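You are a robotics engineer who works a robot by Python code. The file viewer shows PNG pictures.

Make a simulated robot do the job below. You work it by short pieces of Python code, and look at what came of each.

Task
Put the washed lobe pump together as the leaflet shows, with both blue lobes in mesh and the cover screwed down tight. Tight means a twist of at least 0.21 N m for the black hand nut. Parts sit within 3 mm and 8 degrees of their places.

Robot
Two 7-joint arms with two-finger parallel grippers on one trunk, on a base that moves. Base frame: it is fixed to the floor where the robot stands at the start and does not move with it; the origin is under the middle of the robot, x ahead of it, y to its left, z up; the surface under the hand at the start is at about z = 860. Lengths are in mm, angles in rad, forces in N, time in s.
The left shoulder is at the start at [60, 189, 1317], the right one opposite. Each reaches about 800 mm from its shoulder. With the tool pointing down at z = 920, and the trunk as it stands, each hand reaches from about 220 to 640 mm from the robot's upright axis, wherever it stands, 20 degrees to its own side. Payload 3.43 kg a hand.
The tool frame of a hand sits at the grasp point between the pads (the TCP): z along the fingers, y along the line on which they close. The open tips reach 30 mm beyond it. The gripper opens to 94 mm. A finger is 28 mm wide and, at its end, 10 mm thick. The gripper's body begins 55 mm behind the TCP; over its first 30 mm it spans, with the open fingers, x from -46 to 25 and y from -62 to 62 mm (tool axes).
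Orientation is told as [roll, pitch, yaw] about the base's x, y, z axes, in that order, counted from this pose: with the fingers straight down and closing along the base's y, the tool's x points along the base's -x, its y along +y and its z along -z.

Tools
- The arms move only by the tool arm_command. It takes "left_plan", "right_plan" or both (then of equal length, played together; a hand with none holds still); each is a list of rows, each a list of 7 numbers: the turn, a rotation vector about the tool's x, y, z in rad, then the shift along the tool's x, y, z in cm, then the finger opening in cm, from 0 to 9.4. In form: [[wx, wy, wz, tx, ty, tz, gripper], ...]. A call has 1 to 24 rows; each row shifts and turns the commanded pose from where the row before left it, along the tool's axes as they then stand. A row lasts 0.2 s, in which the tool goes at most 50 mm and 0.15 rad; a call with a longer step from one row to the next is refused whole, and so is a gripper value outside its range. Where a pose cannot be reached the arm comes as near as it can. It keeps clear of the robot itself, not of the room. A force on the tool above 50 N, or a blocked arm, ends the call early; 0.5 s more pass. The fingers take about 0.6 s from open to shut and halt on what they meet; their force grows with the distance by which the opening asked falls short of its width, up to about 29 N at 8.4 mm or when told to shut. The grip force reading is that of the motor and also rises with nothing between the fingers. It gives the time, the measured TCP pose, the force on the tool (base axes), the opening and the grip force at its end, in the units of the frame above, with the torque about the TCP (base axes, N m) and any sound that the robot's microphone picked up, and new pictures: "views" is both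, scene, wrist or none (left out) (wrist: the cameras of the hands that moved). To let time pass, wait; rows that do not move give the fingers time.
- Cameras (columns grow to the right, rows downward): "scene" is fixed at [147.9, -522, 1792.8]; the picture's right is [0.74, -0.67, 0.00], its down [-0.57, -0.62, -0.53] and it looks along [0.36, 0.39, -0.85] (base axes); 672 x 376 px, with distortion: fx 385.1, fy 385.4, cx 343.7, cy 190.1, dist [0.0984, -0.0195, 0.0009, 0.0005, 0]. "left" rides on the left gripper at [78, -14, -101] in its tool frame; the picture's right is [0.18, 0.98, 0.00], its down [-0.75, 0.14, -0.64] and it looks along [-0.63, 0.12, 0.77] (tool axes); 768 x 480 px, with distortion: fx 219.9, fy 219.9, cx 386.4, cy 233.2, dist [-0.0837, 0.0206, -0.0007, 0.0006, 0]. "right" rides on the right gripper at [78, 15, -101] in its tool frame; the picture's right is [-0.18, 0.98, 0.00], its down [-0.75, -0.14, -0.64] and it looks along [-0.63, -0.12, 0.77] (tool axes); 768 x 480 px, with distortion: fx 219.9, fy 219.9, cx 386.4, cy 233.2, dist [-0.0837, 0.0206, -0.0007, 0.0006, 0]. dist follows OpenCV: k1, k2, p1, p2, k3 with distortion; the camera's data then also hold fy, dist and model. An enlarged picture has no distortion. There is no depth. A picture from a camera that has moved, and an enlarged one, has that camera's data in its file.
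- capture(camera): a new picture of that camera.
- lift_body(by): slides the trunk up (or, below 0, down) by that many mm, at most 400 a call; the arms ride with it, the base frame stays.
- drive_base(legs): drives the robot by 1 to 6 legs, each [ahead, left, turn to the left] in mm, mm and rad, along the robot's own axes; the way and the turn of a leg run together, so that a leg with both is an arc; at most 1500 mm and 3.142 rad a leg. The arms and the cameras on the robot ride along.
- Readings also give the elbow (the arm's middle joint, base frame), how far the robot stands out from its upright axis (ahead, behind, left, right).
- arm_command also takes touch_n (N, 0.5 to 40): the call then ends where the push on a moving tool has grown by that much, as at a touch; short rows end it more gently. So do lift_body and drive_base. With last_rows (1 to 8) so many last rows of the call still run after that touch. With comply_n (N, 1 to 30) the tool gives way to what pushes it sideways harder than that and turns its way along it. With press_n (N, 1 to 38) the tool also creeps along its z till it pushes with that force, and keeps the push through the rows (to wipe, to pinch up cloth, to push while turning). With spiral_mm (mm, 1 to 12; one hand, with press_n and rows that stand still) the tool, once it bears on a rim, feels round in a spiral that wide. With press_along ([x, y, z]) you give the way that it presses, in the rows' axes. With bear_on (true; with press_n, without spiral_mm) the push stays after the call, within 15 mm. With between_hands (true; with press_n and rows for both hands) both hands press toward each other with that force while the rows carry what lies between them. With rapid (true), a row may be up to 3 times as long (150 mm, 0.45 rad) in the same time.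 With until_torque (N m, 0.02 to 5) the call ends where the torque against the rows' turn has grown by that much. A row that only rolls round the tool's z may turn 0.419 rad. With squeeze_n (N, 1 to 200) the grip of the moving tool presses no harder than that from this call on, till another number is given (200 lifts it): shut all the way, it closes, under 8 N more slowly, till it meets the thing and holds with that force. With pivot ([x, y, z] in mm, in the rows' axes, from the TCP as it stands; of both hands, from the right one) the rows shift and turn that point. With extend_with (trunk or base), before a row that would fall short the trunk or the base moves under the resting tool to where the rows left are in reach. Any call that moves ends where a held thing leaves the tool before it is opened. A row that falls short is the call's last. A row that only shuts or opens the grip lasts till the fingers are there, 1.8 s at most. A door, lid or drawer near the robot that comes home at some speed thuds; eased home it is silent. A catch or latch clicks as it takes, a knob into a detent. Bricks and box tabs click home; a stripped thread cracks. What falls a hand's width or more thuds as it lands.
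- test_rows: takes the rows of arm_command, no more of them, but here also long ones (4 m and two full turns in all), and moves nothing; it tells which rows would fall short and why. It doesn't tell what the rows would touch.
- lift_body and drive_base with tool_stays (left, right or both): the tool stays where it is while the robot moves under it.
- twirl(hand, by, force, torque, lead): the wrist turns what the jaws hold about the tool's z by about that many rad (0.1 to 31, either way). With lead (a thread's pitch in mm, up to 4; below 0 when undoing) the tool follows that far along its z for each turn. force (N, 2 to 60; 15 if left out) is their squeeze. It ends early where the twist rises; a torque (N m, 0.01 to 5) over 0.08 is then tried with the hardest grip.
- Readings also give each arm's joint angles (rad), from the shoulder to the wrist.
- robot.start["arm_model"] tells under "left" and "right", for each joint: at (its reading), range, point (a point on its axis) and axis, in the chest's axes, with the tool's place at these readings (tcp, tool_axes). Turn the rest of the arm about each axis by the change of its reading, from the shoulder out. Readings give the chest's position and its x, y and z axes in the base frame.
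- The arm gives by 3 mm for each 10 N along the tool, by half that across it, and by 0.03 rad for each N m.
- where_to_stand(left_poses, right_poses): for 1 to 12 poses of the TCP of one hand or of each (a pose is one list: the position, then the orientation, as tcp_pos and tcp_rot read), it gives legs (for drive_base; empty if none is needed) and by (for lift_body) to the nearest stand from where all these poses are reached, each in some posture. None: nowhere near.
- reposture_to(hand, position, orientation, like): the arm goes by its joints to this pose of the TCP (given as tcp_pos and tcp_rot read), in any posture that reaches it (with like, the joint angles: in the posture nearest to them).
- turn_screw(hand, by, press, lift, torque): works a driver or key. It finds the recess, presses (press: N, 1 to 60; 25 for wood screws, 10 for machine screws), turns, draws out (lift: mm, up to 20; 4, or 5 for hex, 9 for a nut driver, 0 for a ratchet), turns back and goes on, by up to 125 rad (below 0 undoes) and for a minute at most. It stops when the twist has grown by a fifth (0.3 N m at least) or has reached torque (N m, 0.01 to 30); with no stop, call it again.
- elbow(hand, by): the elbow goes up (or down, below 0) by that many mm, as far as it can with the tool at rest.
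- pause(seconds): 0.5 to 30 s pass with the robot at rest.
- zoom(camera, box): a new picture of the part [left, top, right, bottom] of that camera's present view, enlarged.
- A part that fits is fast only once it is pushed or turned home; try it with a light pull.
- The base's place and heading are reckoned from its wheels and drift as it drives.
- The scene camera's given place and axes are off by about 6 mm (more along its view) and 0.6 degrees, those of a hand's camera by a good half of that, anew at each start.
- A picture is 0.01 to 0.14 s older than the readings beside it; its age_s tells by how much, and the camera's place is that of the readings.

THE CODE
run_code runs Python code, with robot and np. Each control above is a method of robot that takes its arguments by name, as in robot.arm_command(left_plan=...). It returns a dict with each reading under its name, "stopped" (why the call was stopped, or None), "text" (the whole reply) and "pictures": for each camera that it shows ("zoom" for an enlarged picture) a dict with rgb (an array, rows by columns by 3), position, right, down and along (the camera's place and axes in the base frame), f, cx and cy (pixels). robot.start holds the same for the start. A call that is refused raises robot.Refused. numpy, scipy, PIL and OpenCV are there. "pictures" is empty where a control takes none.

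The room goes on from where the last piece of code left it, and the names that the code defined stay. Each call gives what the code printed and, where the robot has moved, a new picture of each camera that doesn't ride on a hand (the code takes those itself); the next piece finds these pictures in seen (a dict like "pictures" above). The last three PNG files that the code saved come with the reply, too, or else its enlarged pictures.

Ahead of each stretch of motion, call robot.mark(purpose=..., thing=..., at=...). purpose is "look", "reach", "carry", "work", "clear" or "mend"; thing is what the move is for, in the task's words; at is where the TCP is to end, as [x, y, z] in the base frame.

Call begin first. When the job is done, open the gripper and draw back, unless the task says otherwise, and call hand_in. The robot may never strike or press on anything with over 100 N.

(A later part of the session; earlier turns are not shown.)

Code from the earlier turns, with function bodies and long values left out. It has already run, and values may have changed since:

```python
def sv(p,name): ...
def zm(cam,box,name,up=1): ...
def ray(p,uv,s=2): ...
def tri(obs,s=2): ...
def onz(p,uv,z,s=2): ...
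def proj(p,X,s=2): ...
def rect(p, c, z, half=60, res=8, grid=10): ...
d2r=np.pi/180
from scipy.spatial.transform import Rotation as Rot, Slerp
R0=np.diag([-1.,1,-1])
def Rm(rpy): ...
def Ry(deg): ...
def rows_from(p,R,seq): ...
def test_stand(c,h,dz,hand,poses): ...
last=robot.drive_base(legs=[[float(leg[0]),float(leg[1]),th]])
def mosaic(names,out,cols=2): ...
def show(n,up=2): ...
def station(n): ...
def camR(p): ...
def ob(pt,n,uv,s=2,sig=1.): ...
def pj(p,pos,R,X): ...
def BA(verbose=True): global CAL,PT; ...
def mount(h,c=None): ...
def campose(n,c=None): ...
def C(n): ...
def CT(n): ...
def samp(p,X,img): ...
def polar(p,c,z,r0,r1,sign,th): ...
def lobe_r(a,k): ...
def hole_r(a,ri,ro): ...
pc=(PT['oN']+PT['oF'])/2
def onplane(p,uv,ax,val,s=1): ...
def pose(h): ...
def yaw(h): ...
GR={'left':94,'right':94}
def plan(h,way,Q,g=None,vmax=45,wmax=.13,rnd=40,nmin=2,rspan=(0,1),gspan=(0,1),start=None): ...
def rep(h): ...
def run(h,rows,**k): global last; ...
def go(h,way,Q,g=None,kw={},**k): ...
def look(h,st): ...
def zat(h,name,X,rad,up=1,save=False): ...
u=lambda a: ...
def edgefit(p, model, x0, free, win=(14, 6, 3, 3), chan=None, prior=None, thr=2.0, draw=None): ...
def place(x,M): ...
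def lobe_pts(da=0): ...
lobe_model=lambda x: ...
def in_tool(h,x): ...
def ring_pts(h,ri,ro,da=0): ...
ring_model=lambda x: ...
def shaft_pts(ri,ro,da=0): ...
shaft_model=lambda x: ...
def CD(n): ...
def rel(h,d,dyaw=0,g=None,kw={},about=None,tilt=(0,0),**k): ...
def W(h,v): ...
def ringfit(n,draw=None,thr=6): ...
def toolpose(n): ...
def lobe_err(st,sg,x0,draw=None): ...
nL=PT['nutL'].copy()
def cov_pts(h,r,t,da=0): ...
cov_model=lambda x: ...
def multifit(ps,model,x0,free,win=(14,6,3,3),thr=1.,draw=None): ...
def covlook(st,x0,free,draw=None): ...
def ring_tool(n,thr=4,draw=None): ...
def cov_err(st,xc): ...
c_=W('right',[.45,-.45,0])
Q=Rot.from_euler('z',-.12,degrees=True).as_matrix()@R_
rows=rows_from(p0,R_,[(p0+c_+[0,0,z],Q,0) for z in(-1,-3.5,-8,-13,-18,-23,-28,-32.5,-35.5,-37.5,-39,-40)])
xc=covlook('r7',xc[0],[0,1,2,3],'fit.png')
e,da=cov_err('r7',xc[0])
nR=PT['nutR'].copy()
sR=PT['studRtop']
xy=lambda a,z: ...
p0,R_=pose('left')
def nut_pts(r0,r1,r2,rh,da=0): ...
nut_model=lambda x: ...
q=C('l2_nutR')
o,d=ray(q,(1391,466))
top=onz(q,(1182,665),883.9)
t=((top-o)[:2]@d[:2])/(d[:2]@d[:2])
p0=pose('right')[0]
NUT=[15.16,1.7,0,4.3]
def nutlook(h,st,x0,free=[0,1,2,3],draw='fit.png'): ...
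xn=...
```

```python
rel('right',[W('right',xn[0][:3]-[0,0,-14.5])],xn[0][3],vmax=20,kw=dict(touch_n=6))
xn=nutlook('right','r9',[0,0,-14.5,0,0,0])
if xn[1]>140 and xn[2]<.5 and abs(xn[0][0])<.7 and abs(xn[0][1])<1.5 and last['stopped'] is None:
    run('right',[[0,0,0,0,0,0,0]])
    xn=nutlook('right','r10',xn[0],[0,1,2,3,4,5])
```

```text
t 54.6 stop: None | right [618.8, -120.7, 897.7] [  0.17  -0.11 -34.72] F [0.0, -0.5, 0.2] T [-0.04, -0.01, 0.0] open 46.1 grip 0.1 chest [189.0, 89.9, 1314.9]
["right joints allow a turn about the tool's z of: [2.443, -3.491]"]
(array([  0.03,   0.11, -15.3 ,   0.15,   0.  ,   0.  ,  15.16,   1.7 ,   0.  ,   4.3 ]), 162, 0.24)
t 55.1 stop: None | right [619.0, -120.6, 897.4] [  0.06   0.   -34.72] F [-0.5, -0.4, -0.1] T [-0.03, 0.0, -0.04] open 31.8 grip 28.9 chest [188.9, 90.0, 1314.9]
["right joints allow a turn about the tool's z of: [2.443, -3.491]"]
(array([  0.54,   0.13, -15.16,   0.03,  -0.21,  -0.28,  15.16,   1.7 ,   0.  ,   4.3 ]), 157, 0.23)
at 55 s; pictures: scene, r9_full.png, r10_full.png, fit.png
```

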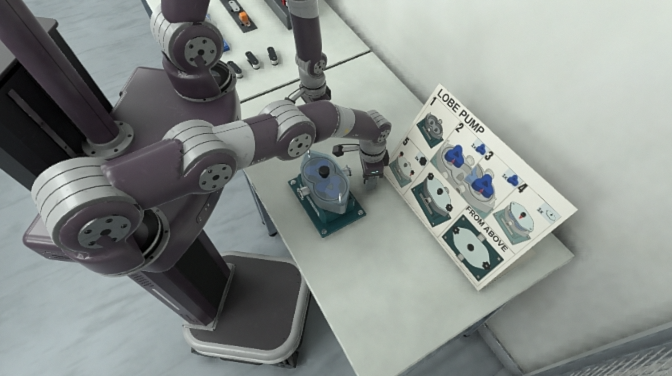

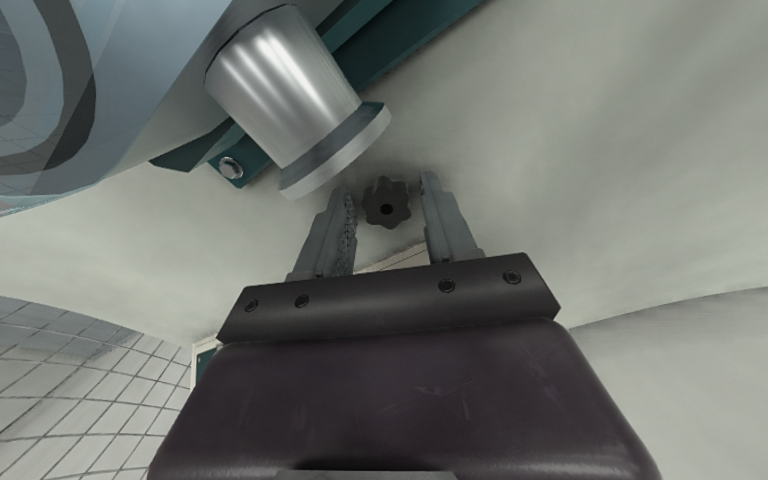

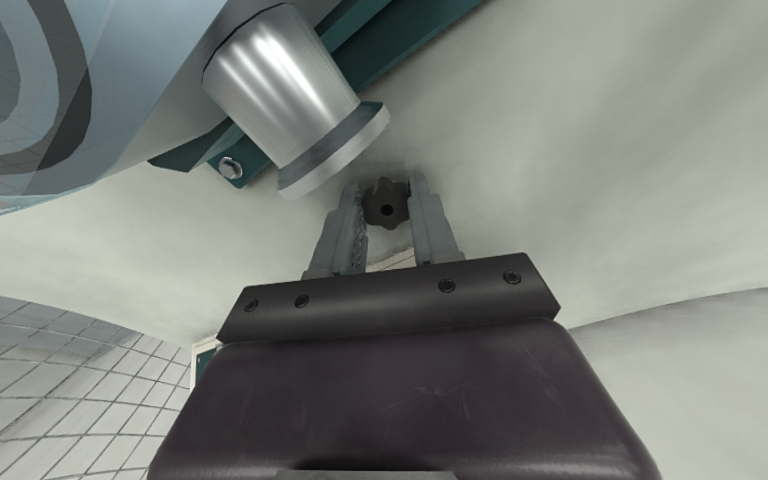

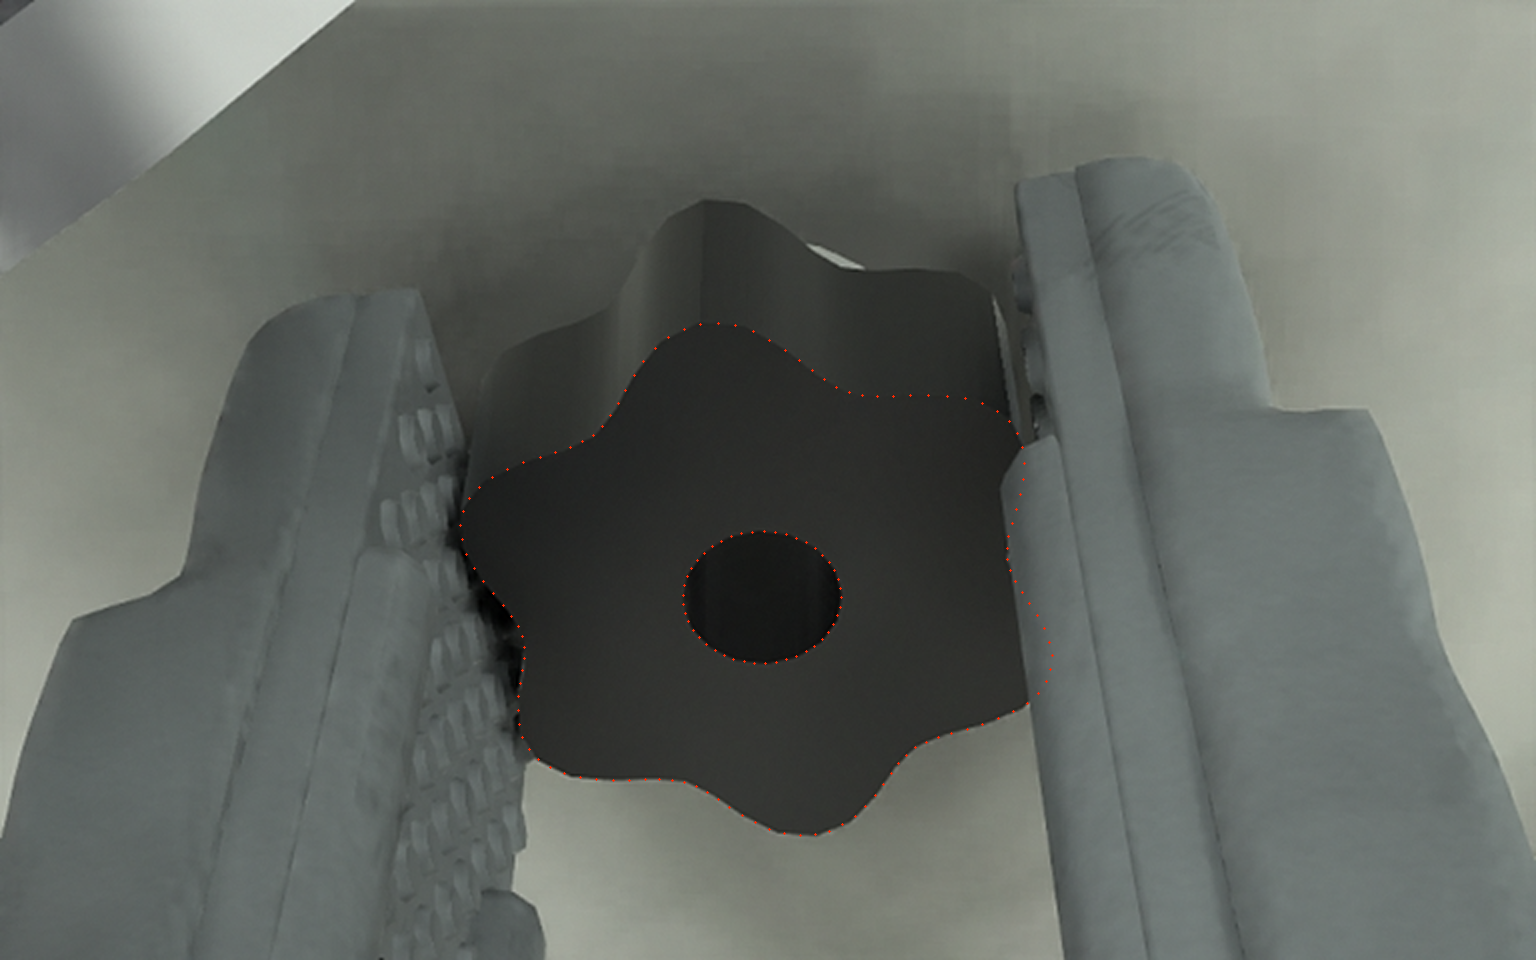

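```python
ps=40
tN=xy(sR,998.2+22)+[.3,0,0]-Ry(ps)@R0@xn[0][:3];print(tN)
robot.mark(purpose='carry',thing='right black hand nut onto its stud',at=list(tN))
p0=pose('right')[0]
def nut_err(h,st,sg,x0):
    xn=nutlook(h,st,x0,[0,1,2,3,4,5]);zat(h,st+'_pump',pc+[0,sg*25,10],85)
    r=ring_tool(st+'_pump',3,'fit2.png');print('ring',r)
    s=place(r[0],np.array([[0,sg*82.85,36.]]))[0];b=place(xn[0],np.array([[0,0,-22.]]))[0]
    print('stud',s,'nut bottom',b,'err',s-b);return s-b,xn,r
if go('right',[xy(p0,1060),xy(tN,1062),tN+[0,0,9]],ps,0,rnd=45,vmax=40,wmax=.145,rspan=(.3,.97)):
    e,xn,r=nut_err('right','r11',-1,xn[0])
```

```text
[ 477.02 -153.49 1035.36]
t 59.3 stop: None | right [477.1, -153.6, 1043.2] [ 0.    0.   40.22] F [0.1, -0.2, -0.5] T [0.0, 0.0, 0.0] open 31.8 grip 28.5 chest [188.6, 89.8, 1314.9]
["right joints allow a turn about the tool's z of: [3.84, -2.094]"]
(array([  0.59,   0.13, -15.19,   0.07,  -0.24,  -0.37,  15.16,   1.7 ,   0.  ,   4.3 ]), 151, 0.23)
ring (array([ 66.56,  49.52, -81.65, -52.86,  -0.05,  -0.19,  29.96,  41.44,  44.46]), 224, 0.03)
stud [  0.39  -0.46 -45.82] nut bottom [  0.73   0.03 -37.18] err [-0.34 -0.49 -8.64]
at 59 s; pictures: scene, r11_full.png, fit.png, fit2.png
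```

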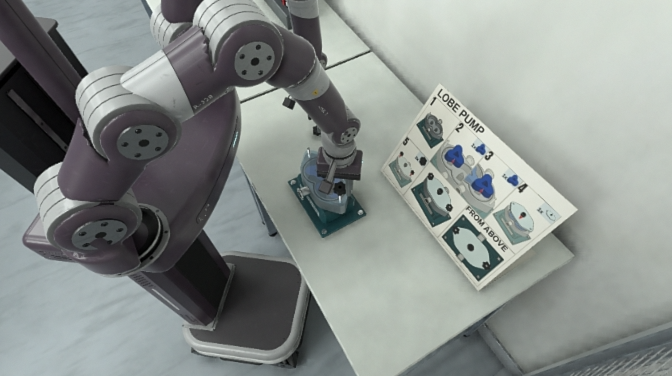

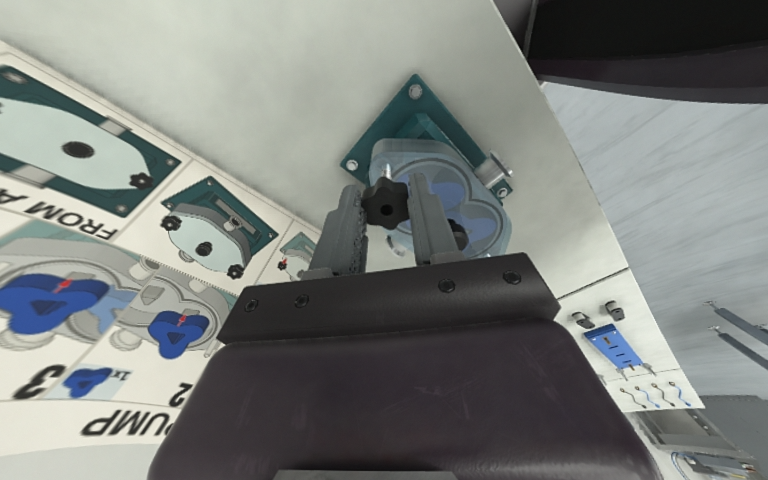

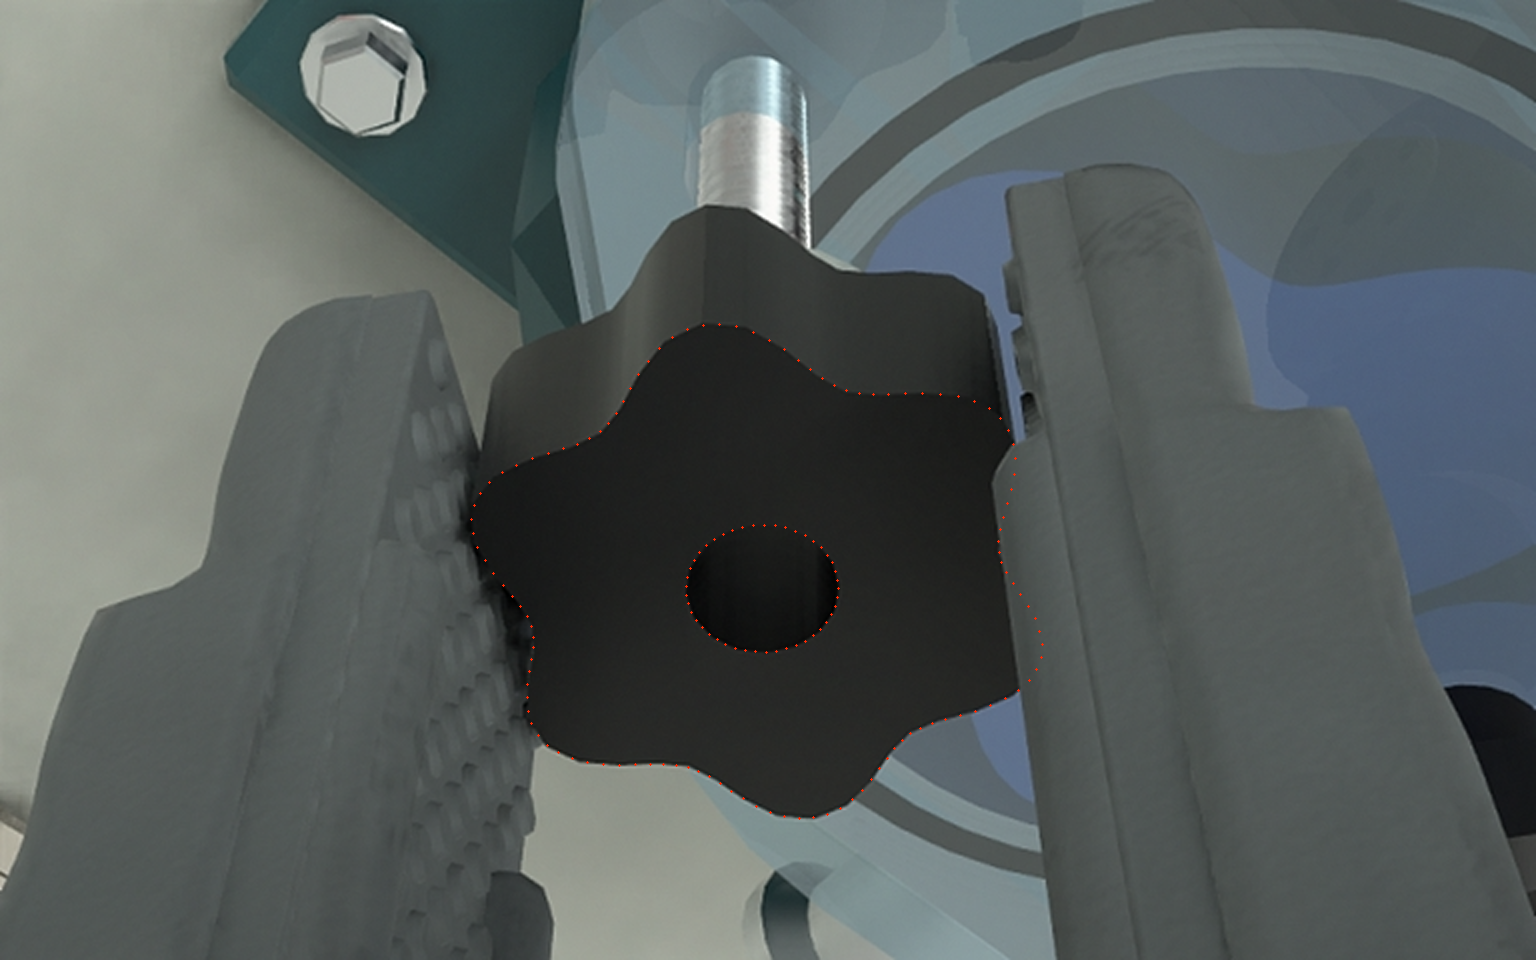

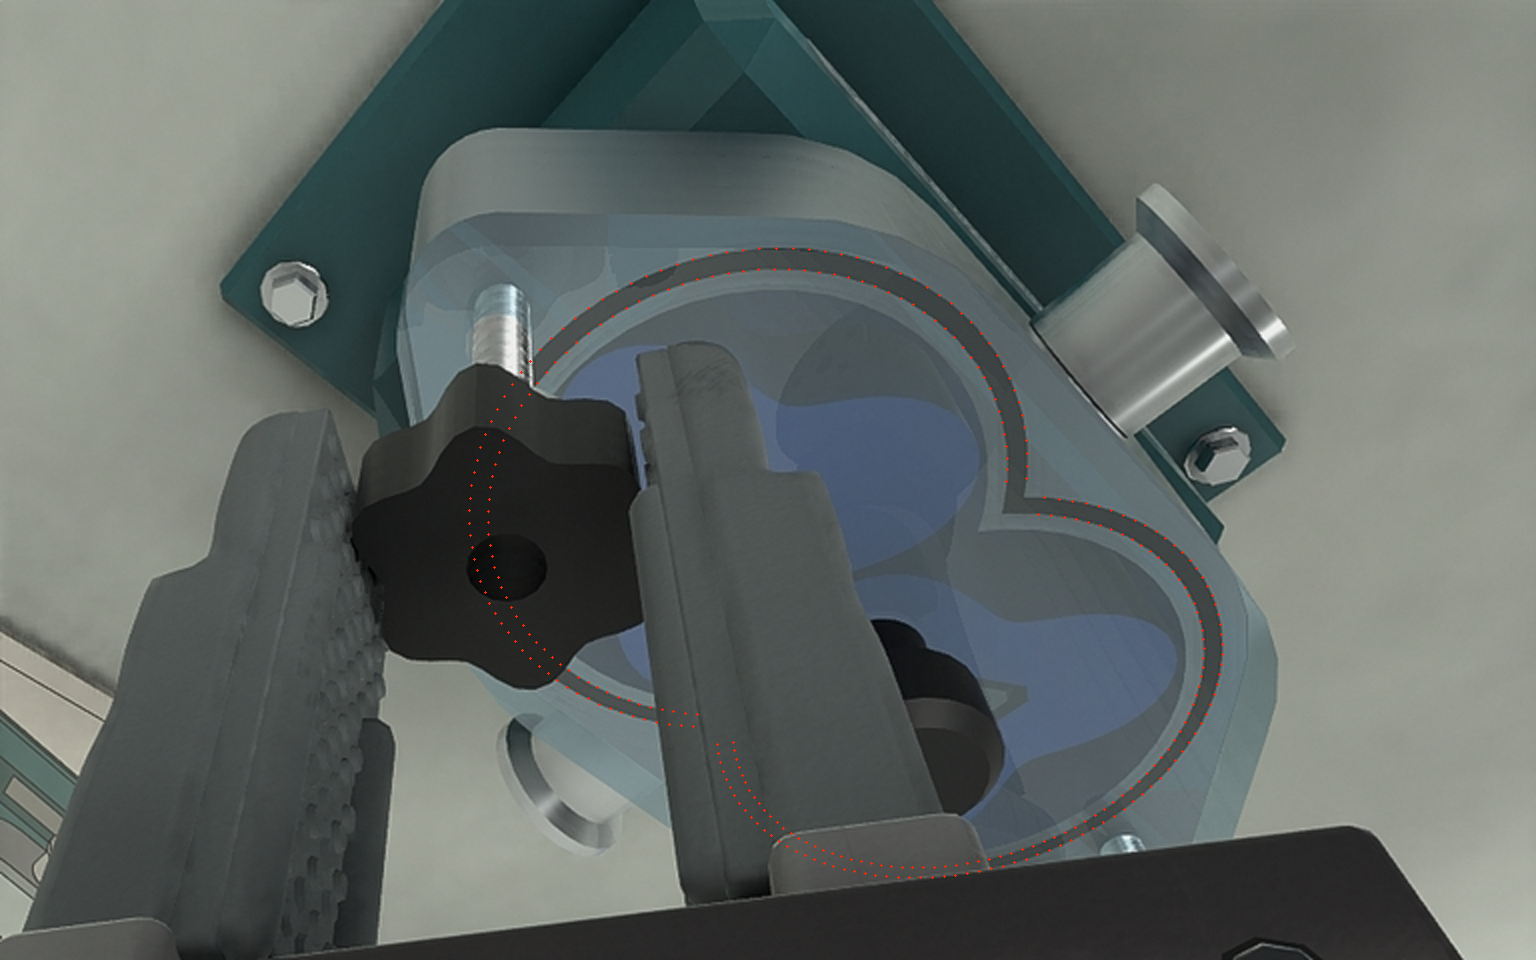

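```python
p0,R_=pose('right');c_=W('right',[e[0]*.8,e[1]*.8,0])
rows=rows_from(p0,R_,[(p0+c_+[0,0,z],R_,0) for z in [-3,-6.5]+list(np.arange(-9,-34,-2.))])
run('right',rows,touch_n=4)
e,xn,r=nut_err('right','r12',-1,xn[0])
```

```text
t 62.8 stop: stopped in row 15 (right hand): the force on the tool changed by as much as was asked; the commanded pose now lies on the row's line, as far along as the tool got | right [476.8, -153.5, 1016.4] [ 0.11 -0.11 40.05] F [1.2, 0.0, -0.3] T [0.0, 0.05, 0.02] open 31.8 grip 28.7 chest [188.4, 90.0, 1314.9]
["right joints allow a turn about the tool's z of: [3.84, -2.094]", "stopped in row 15 (right hand): the force on the tool changed by as much as was asked; the commanded pose now lies on the row's line, as far along as the tool got"]
(array([  0.52,   0.12, -15.16,   0.05,  -0.25,  -0.23,  15.16,   1.7 ,   0.  ,   4.3 ]), 153, 0.24)
ring (array([ 66.52,  50.15, -53.94, -52.8 ,  -0.01,  -0.1 ,  29.96,  41.44,  44.46]), 186, 0.03)
stud [  0.46   0.07 -18.04] nut bottom [  0.61   0.03 -37.16] err [-0.15  0.04 19.12]
at 63 s; pictures: scene, r12_full.png, fit.png, fit2.png
```

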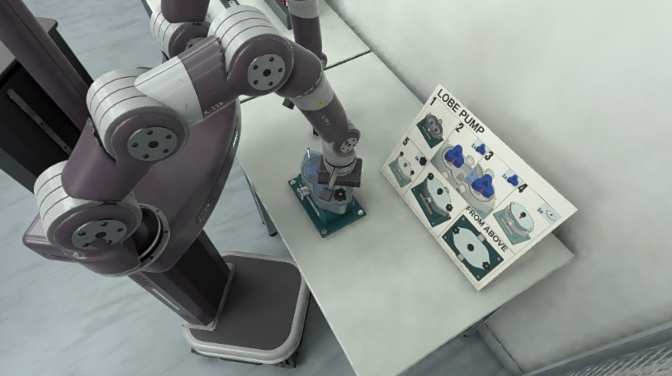

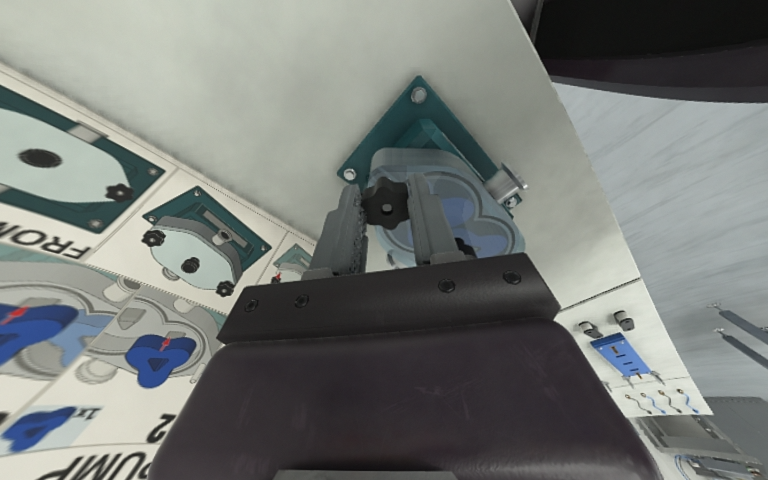

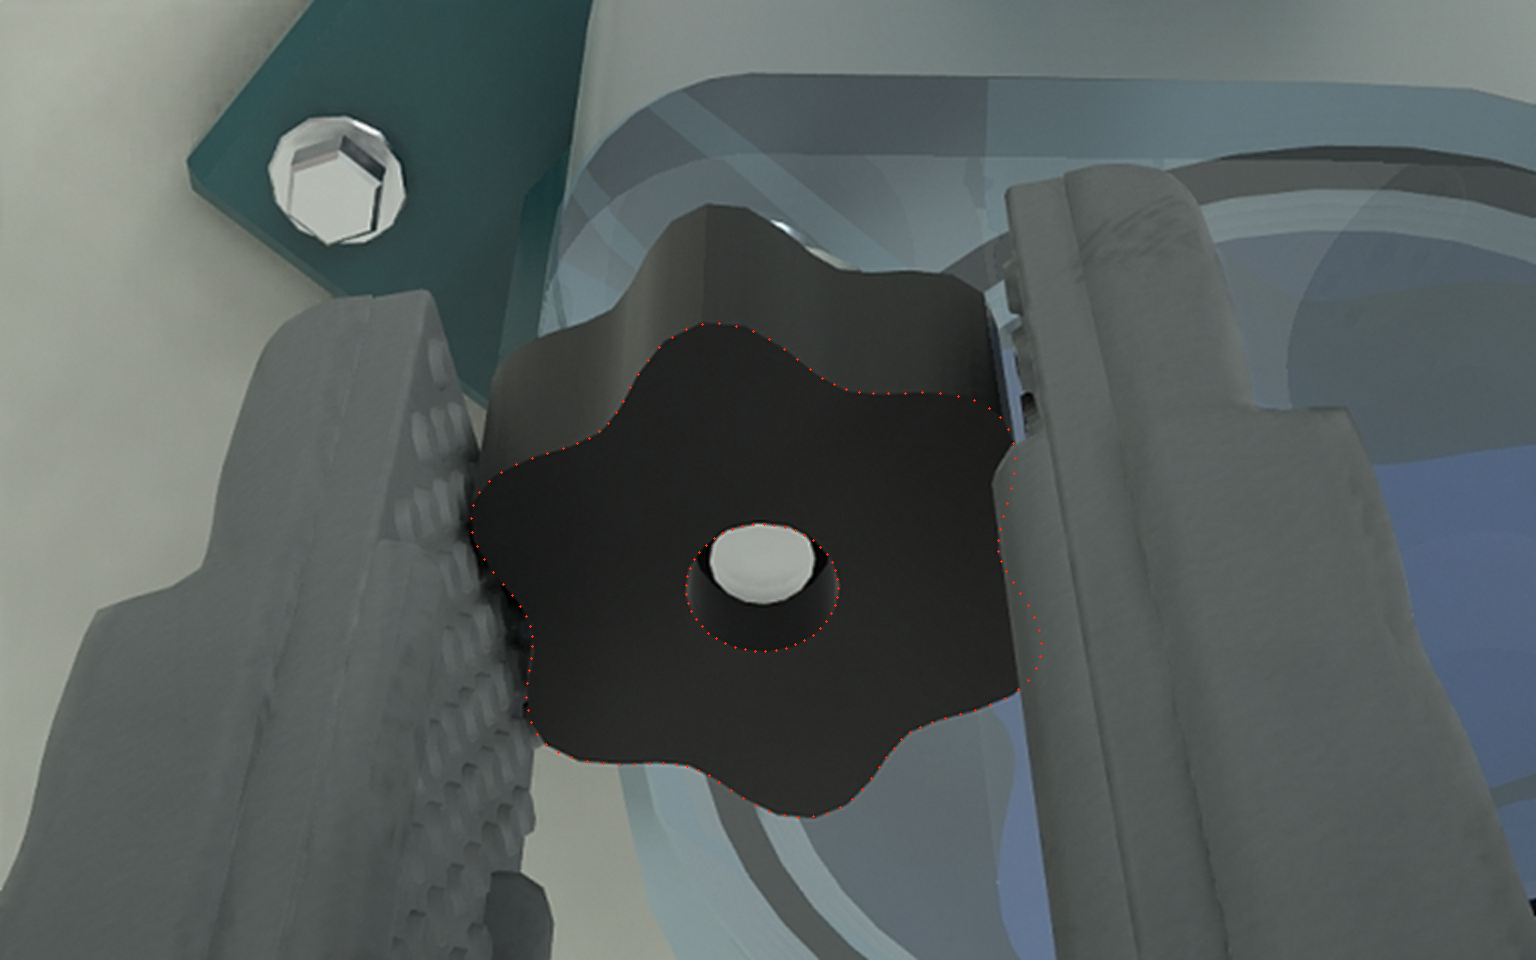

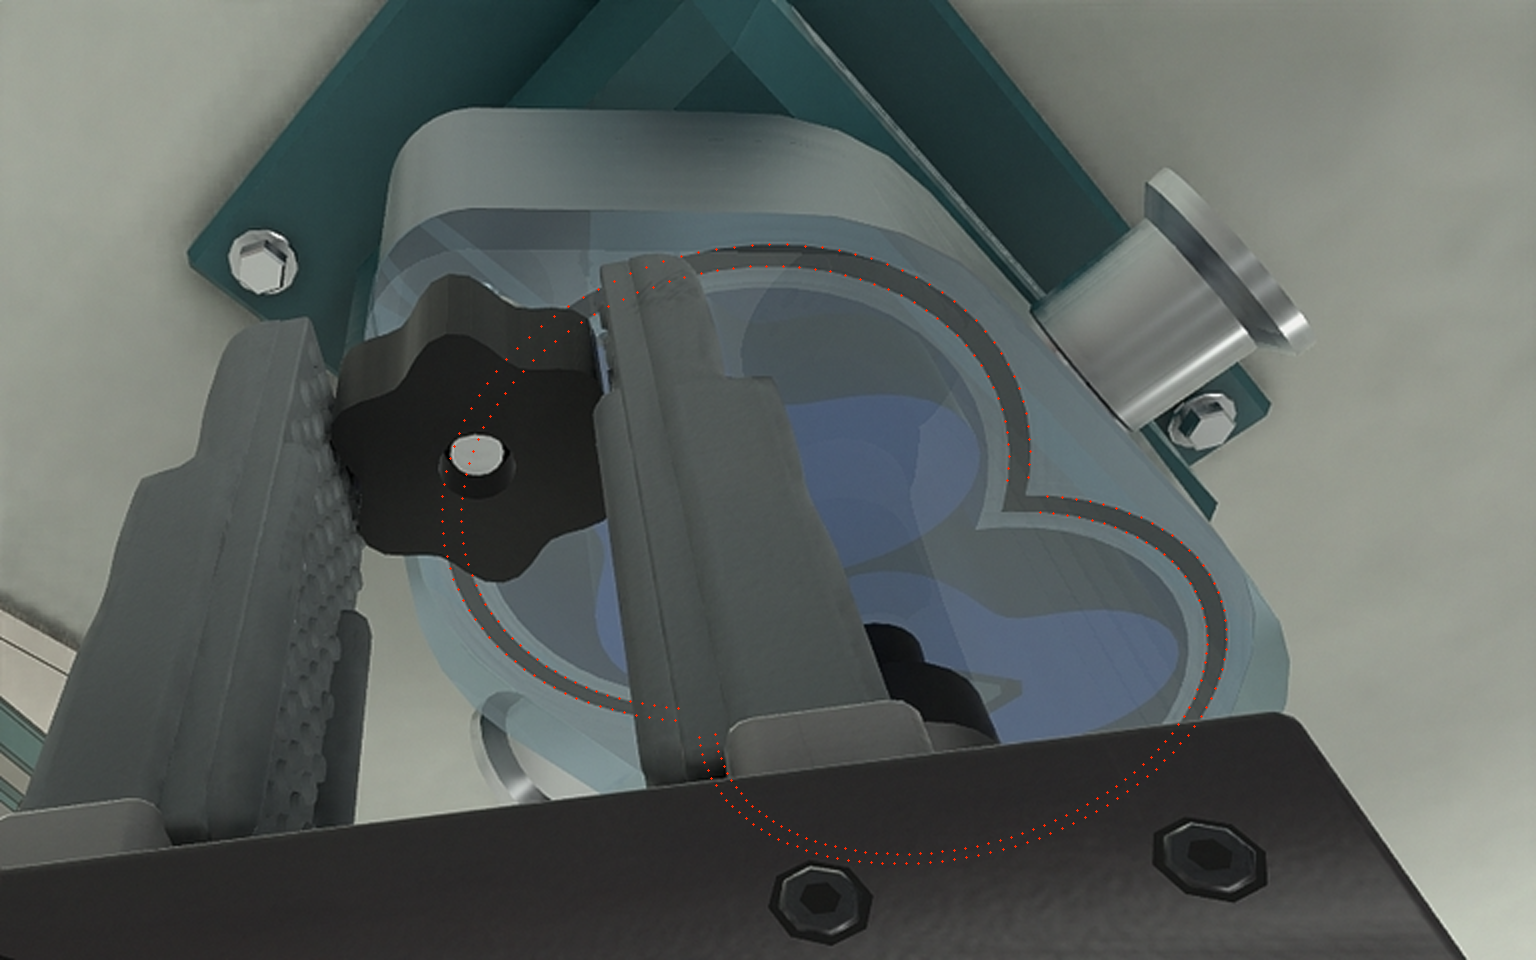

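```python
robot.mark(purpose='work',thing='right black hand nut: screw it down tight',at=list(pose('right')[0]-[0,0,5]))
last=robot.twirl(hand='right',by=6.28,force=15,torque=0.3,lead=1.25);rep('right');GR['right']=last['right_opening']
def nut_state(h,st,sg):
    look(h,st);t,R=toolpose(st+'_full');zat(h,st+'_nut',t+R@np.array([0,0,-20.]),32,2,True)
    best=max((edgefit(CD(st+'_nut'),nut_model,[0,0,-15,a,0,0,*NUT],[0,1,2,3],win=(25,15,8,4,3),thr=1) for a in(0,15,30,45)),key=lambda q:q[1])
    zat(h,st+'_pump',pc+[0,sg*25,10],85);r=ring_tool(st+'_pump',3,'fit2.png')
    s=place(r[0],np.array([[0,sg*82.85,36.]]))[0]
    print('nut',best[0][:4],best[1:],'ring',r[0][:6],r[1:],'\n stud top',s,'stud over nut top',s-best[0][:3],'nut angle in pump',(best[0][3]-r[0][3])%60)
nut_state('right','r13',-1)
```

```text
t 74.9 stop: None | right [477.8, -153.5, 1015.1] [  -0.11    0.06 -139.74] F [0.3, -0.7, 0.7] T [0.02, 0.03, 0.04] open 49.1 grip 0.0 chest [188.4, 89.7, 1314.9]
['fingers rolled: 6.283', 'strokes: 3']
nut [ -1.08  -0.33 -15.43  60.41] (157, 0.25) ring [-67.02 -50.28 -53.78 127.11   0.06  -0.28] (264, 0.02) 
 stud top [ -1.13  -0.34 -17.4 ] stud over nut top [-0.04 -0.01 -1.97] nut angle in pump 53.30249323411607
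at 75 s; pictures: scene, r13_full.png, r13_nut_v.png, fit2.png
```

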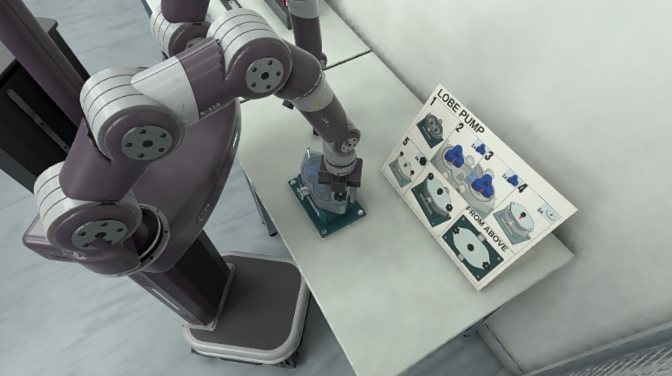

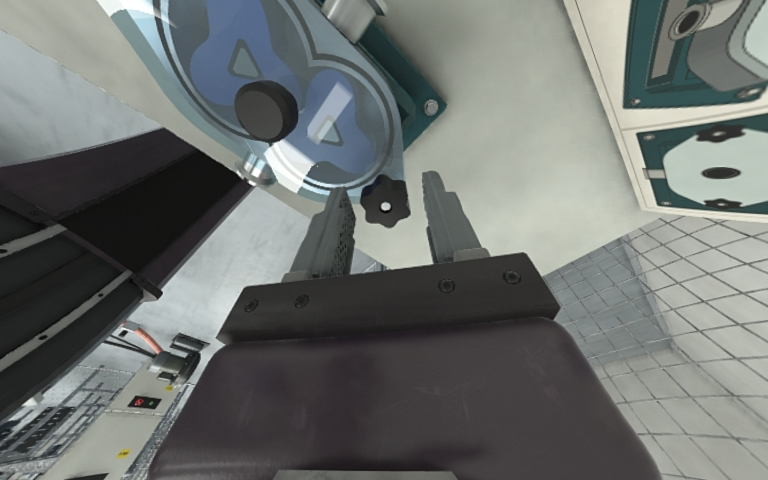

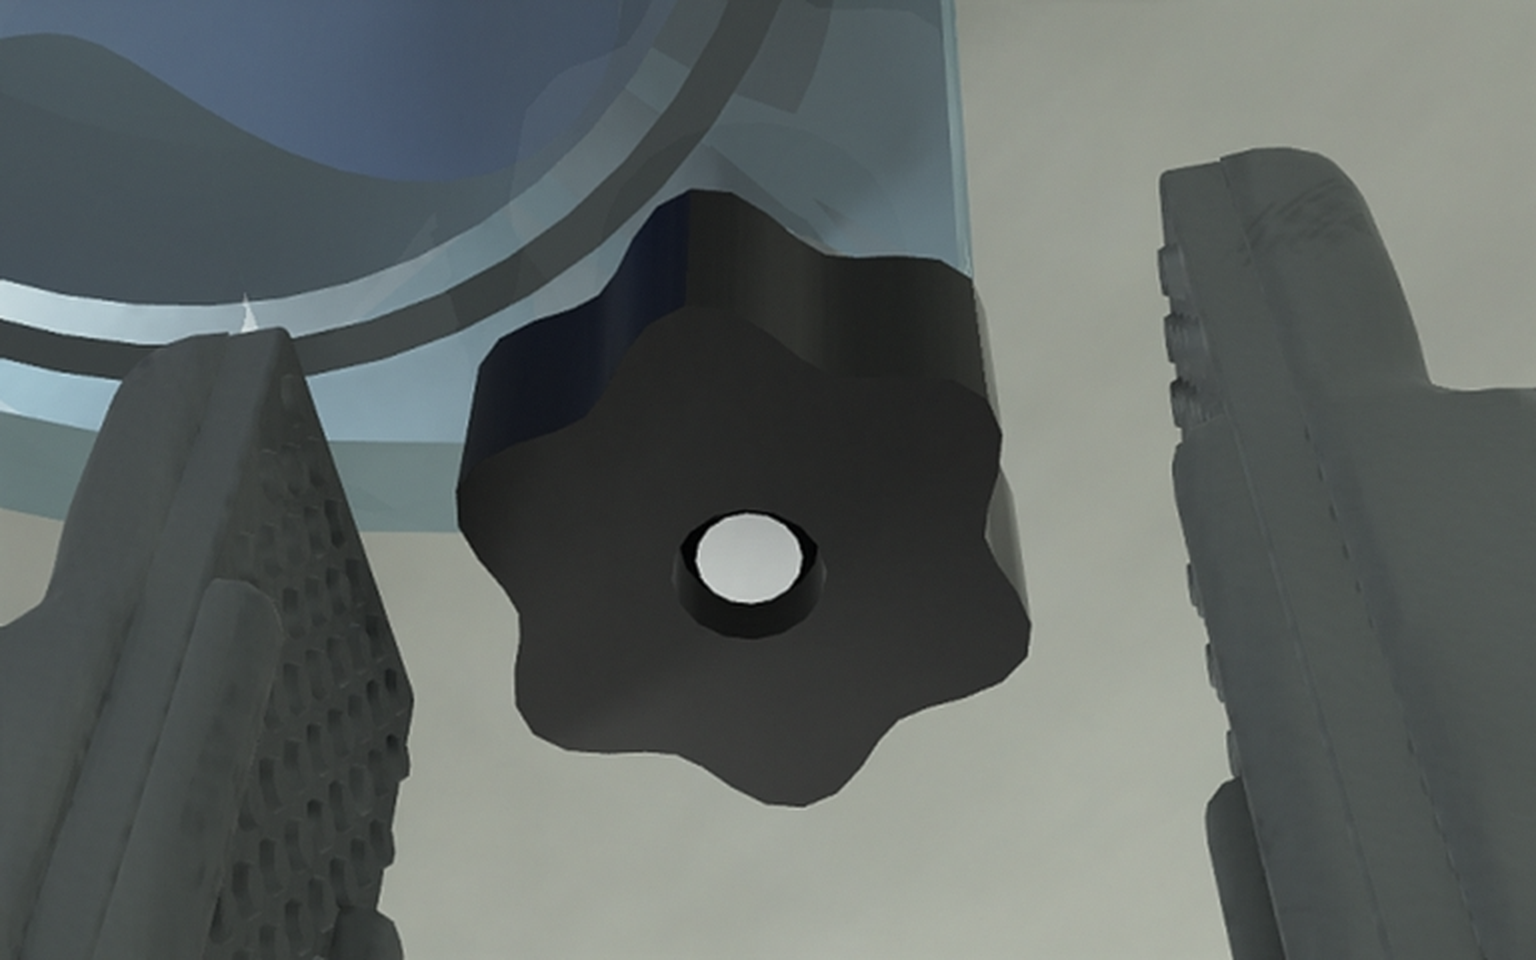

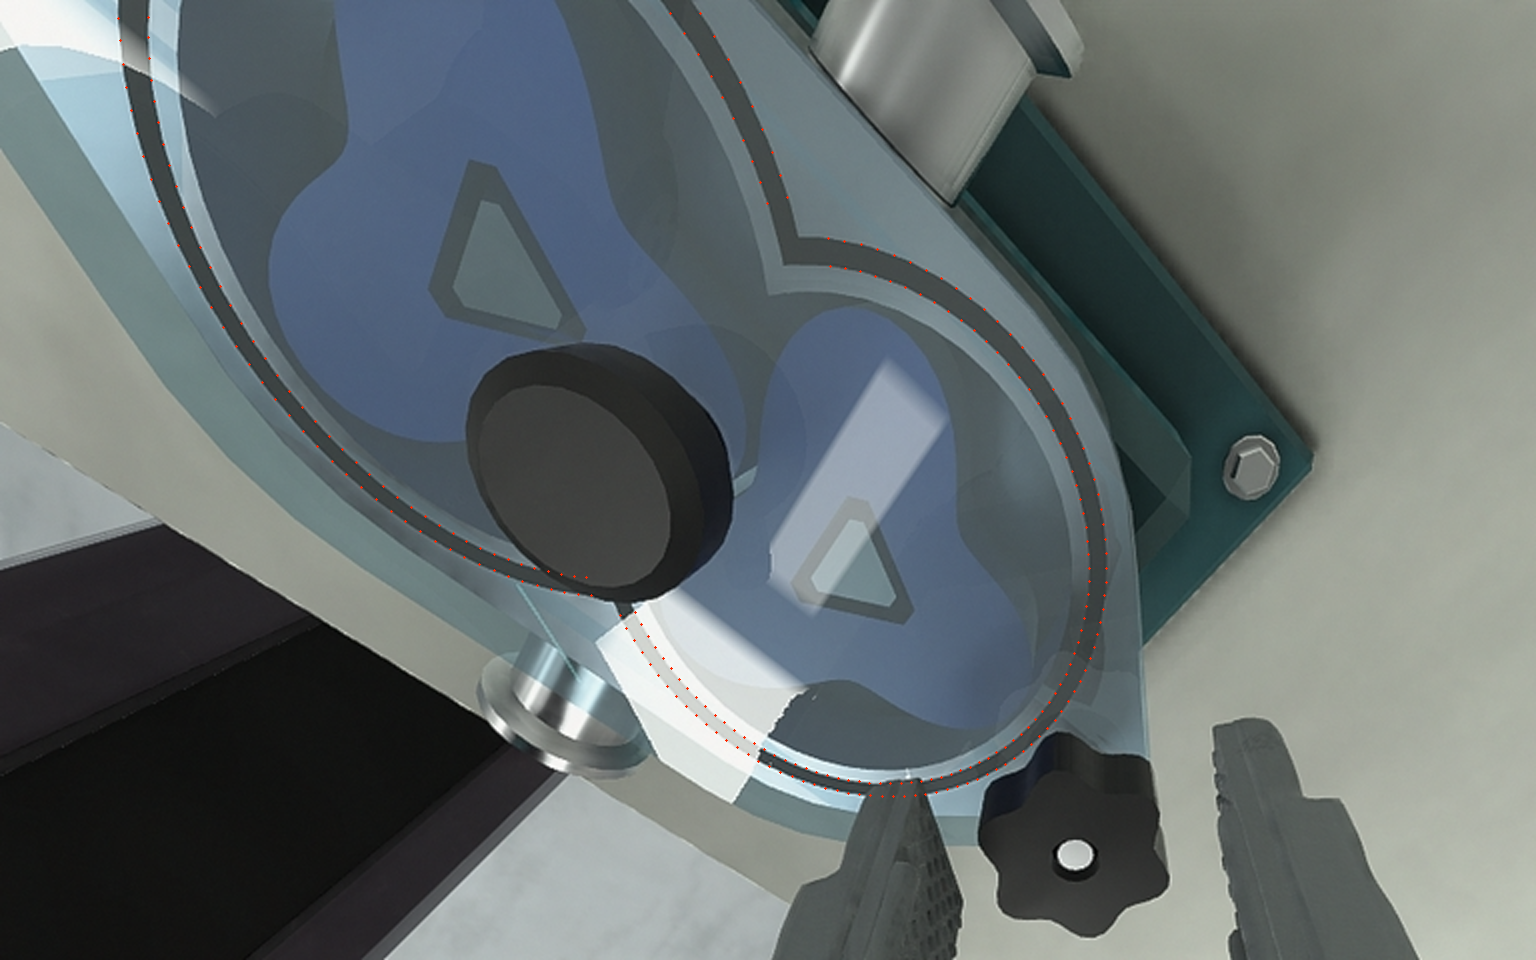

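```python
last=robot.twirl(hand='right',by=25.1,force=15,torque=0.3,lead=1.25);rep('right');GR['right']=last['right_opening']
print(last['text'])
nut_state('right','r14',-1)
```

```text
t 127.5 stop: the twist at the wrist rose to the torque asked for | right [477.7, -153.5, 1012.3] [ 0.11 -0.52  4.64] F [0.2, -0.6, 1.4] T [0.0, 0.02, 0.01] open 49.7 grip 0.0 chest [188.4, 89.8, 1314.9]
['fingers rolled: 19.443', 'strokes: 9', 'stopped: the twist at the wrist rose to the torque asked for']
time_s: 127.5
left_tcp_pos: [638.5, 123.4, 935.7]
left_tcp_rot: [-0.006, -0.002, -0.211]
left_wrist_force: [-0.5, -0.1, 0.2]
left_mean force: [-0.16, -0.48, 0.07]
left_ft_torque: [0.0, 0.0, 0.05]
left_opening: 49.2
left_grasp_force: 0.1
left_joint angles: [0.77, 0.4, 1.288, 1.393, 0.08, 0.059, -0.161]
left_elbow: [584.4, 131.2, 1412.3]
right_tcp_pos: [477.7, -153.5, 1012.3]
right_tcp_rot: [0.002, -0.009, 0.081]
right_wrist_force: [0.2, -0.6, 1.4]
right_mean force: [0.12, 0.5, 0.21]
right_ft_torque: [0.0, 0.02, 0.01]
right_opening: 49.7
right_grasp_force: 0.0
right_joint angles: [-0.705, 0.7, 0.571, 1.45, 0.012, 0.412, -0.29]
right_elbow: [337.0, -127.1, 1451.9]
trunk travel left (down, up): [-888.0, 102.0]
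robot x, y, heading: [182.0, 92.3, -0.903]
stands out: [425.0, 241.0, 432.0, 279.0]
chest position: [188.4, 89.8, 1314.9]
chest axes: [[0.62, -0.7846, -0.0012], [0.7846, 0.62, -0.0015], [0.0019, 0.0, 1.0]]
fingers rolled: 19.443
strokes: 9
stopped: the twist at the wrist rose to the torque asked for
nut [ -1.25   0.42 -16.65  16.68] (158, 0.24) ring [ 23.07  79.37 -50.74 -17.35  -0.11   0.37] (270, 0.01) 
 stud top [ -1.39   0.35 -14.43] stud over nut top [-0.14 -0.06  2.22] nut angle in pump 34.02286801550472
at 127 s; pictures: scene, r14_full.png, r14_nut_v.png, fit2.png
```

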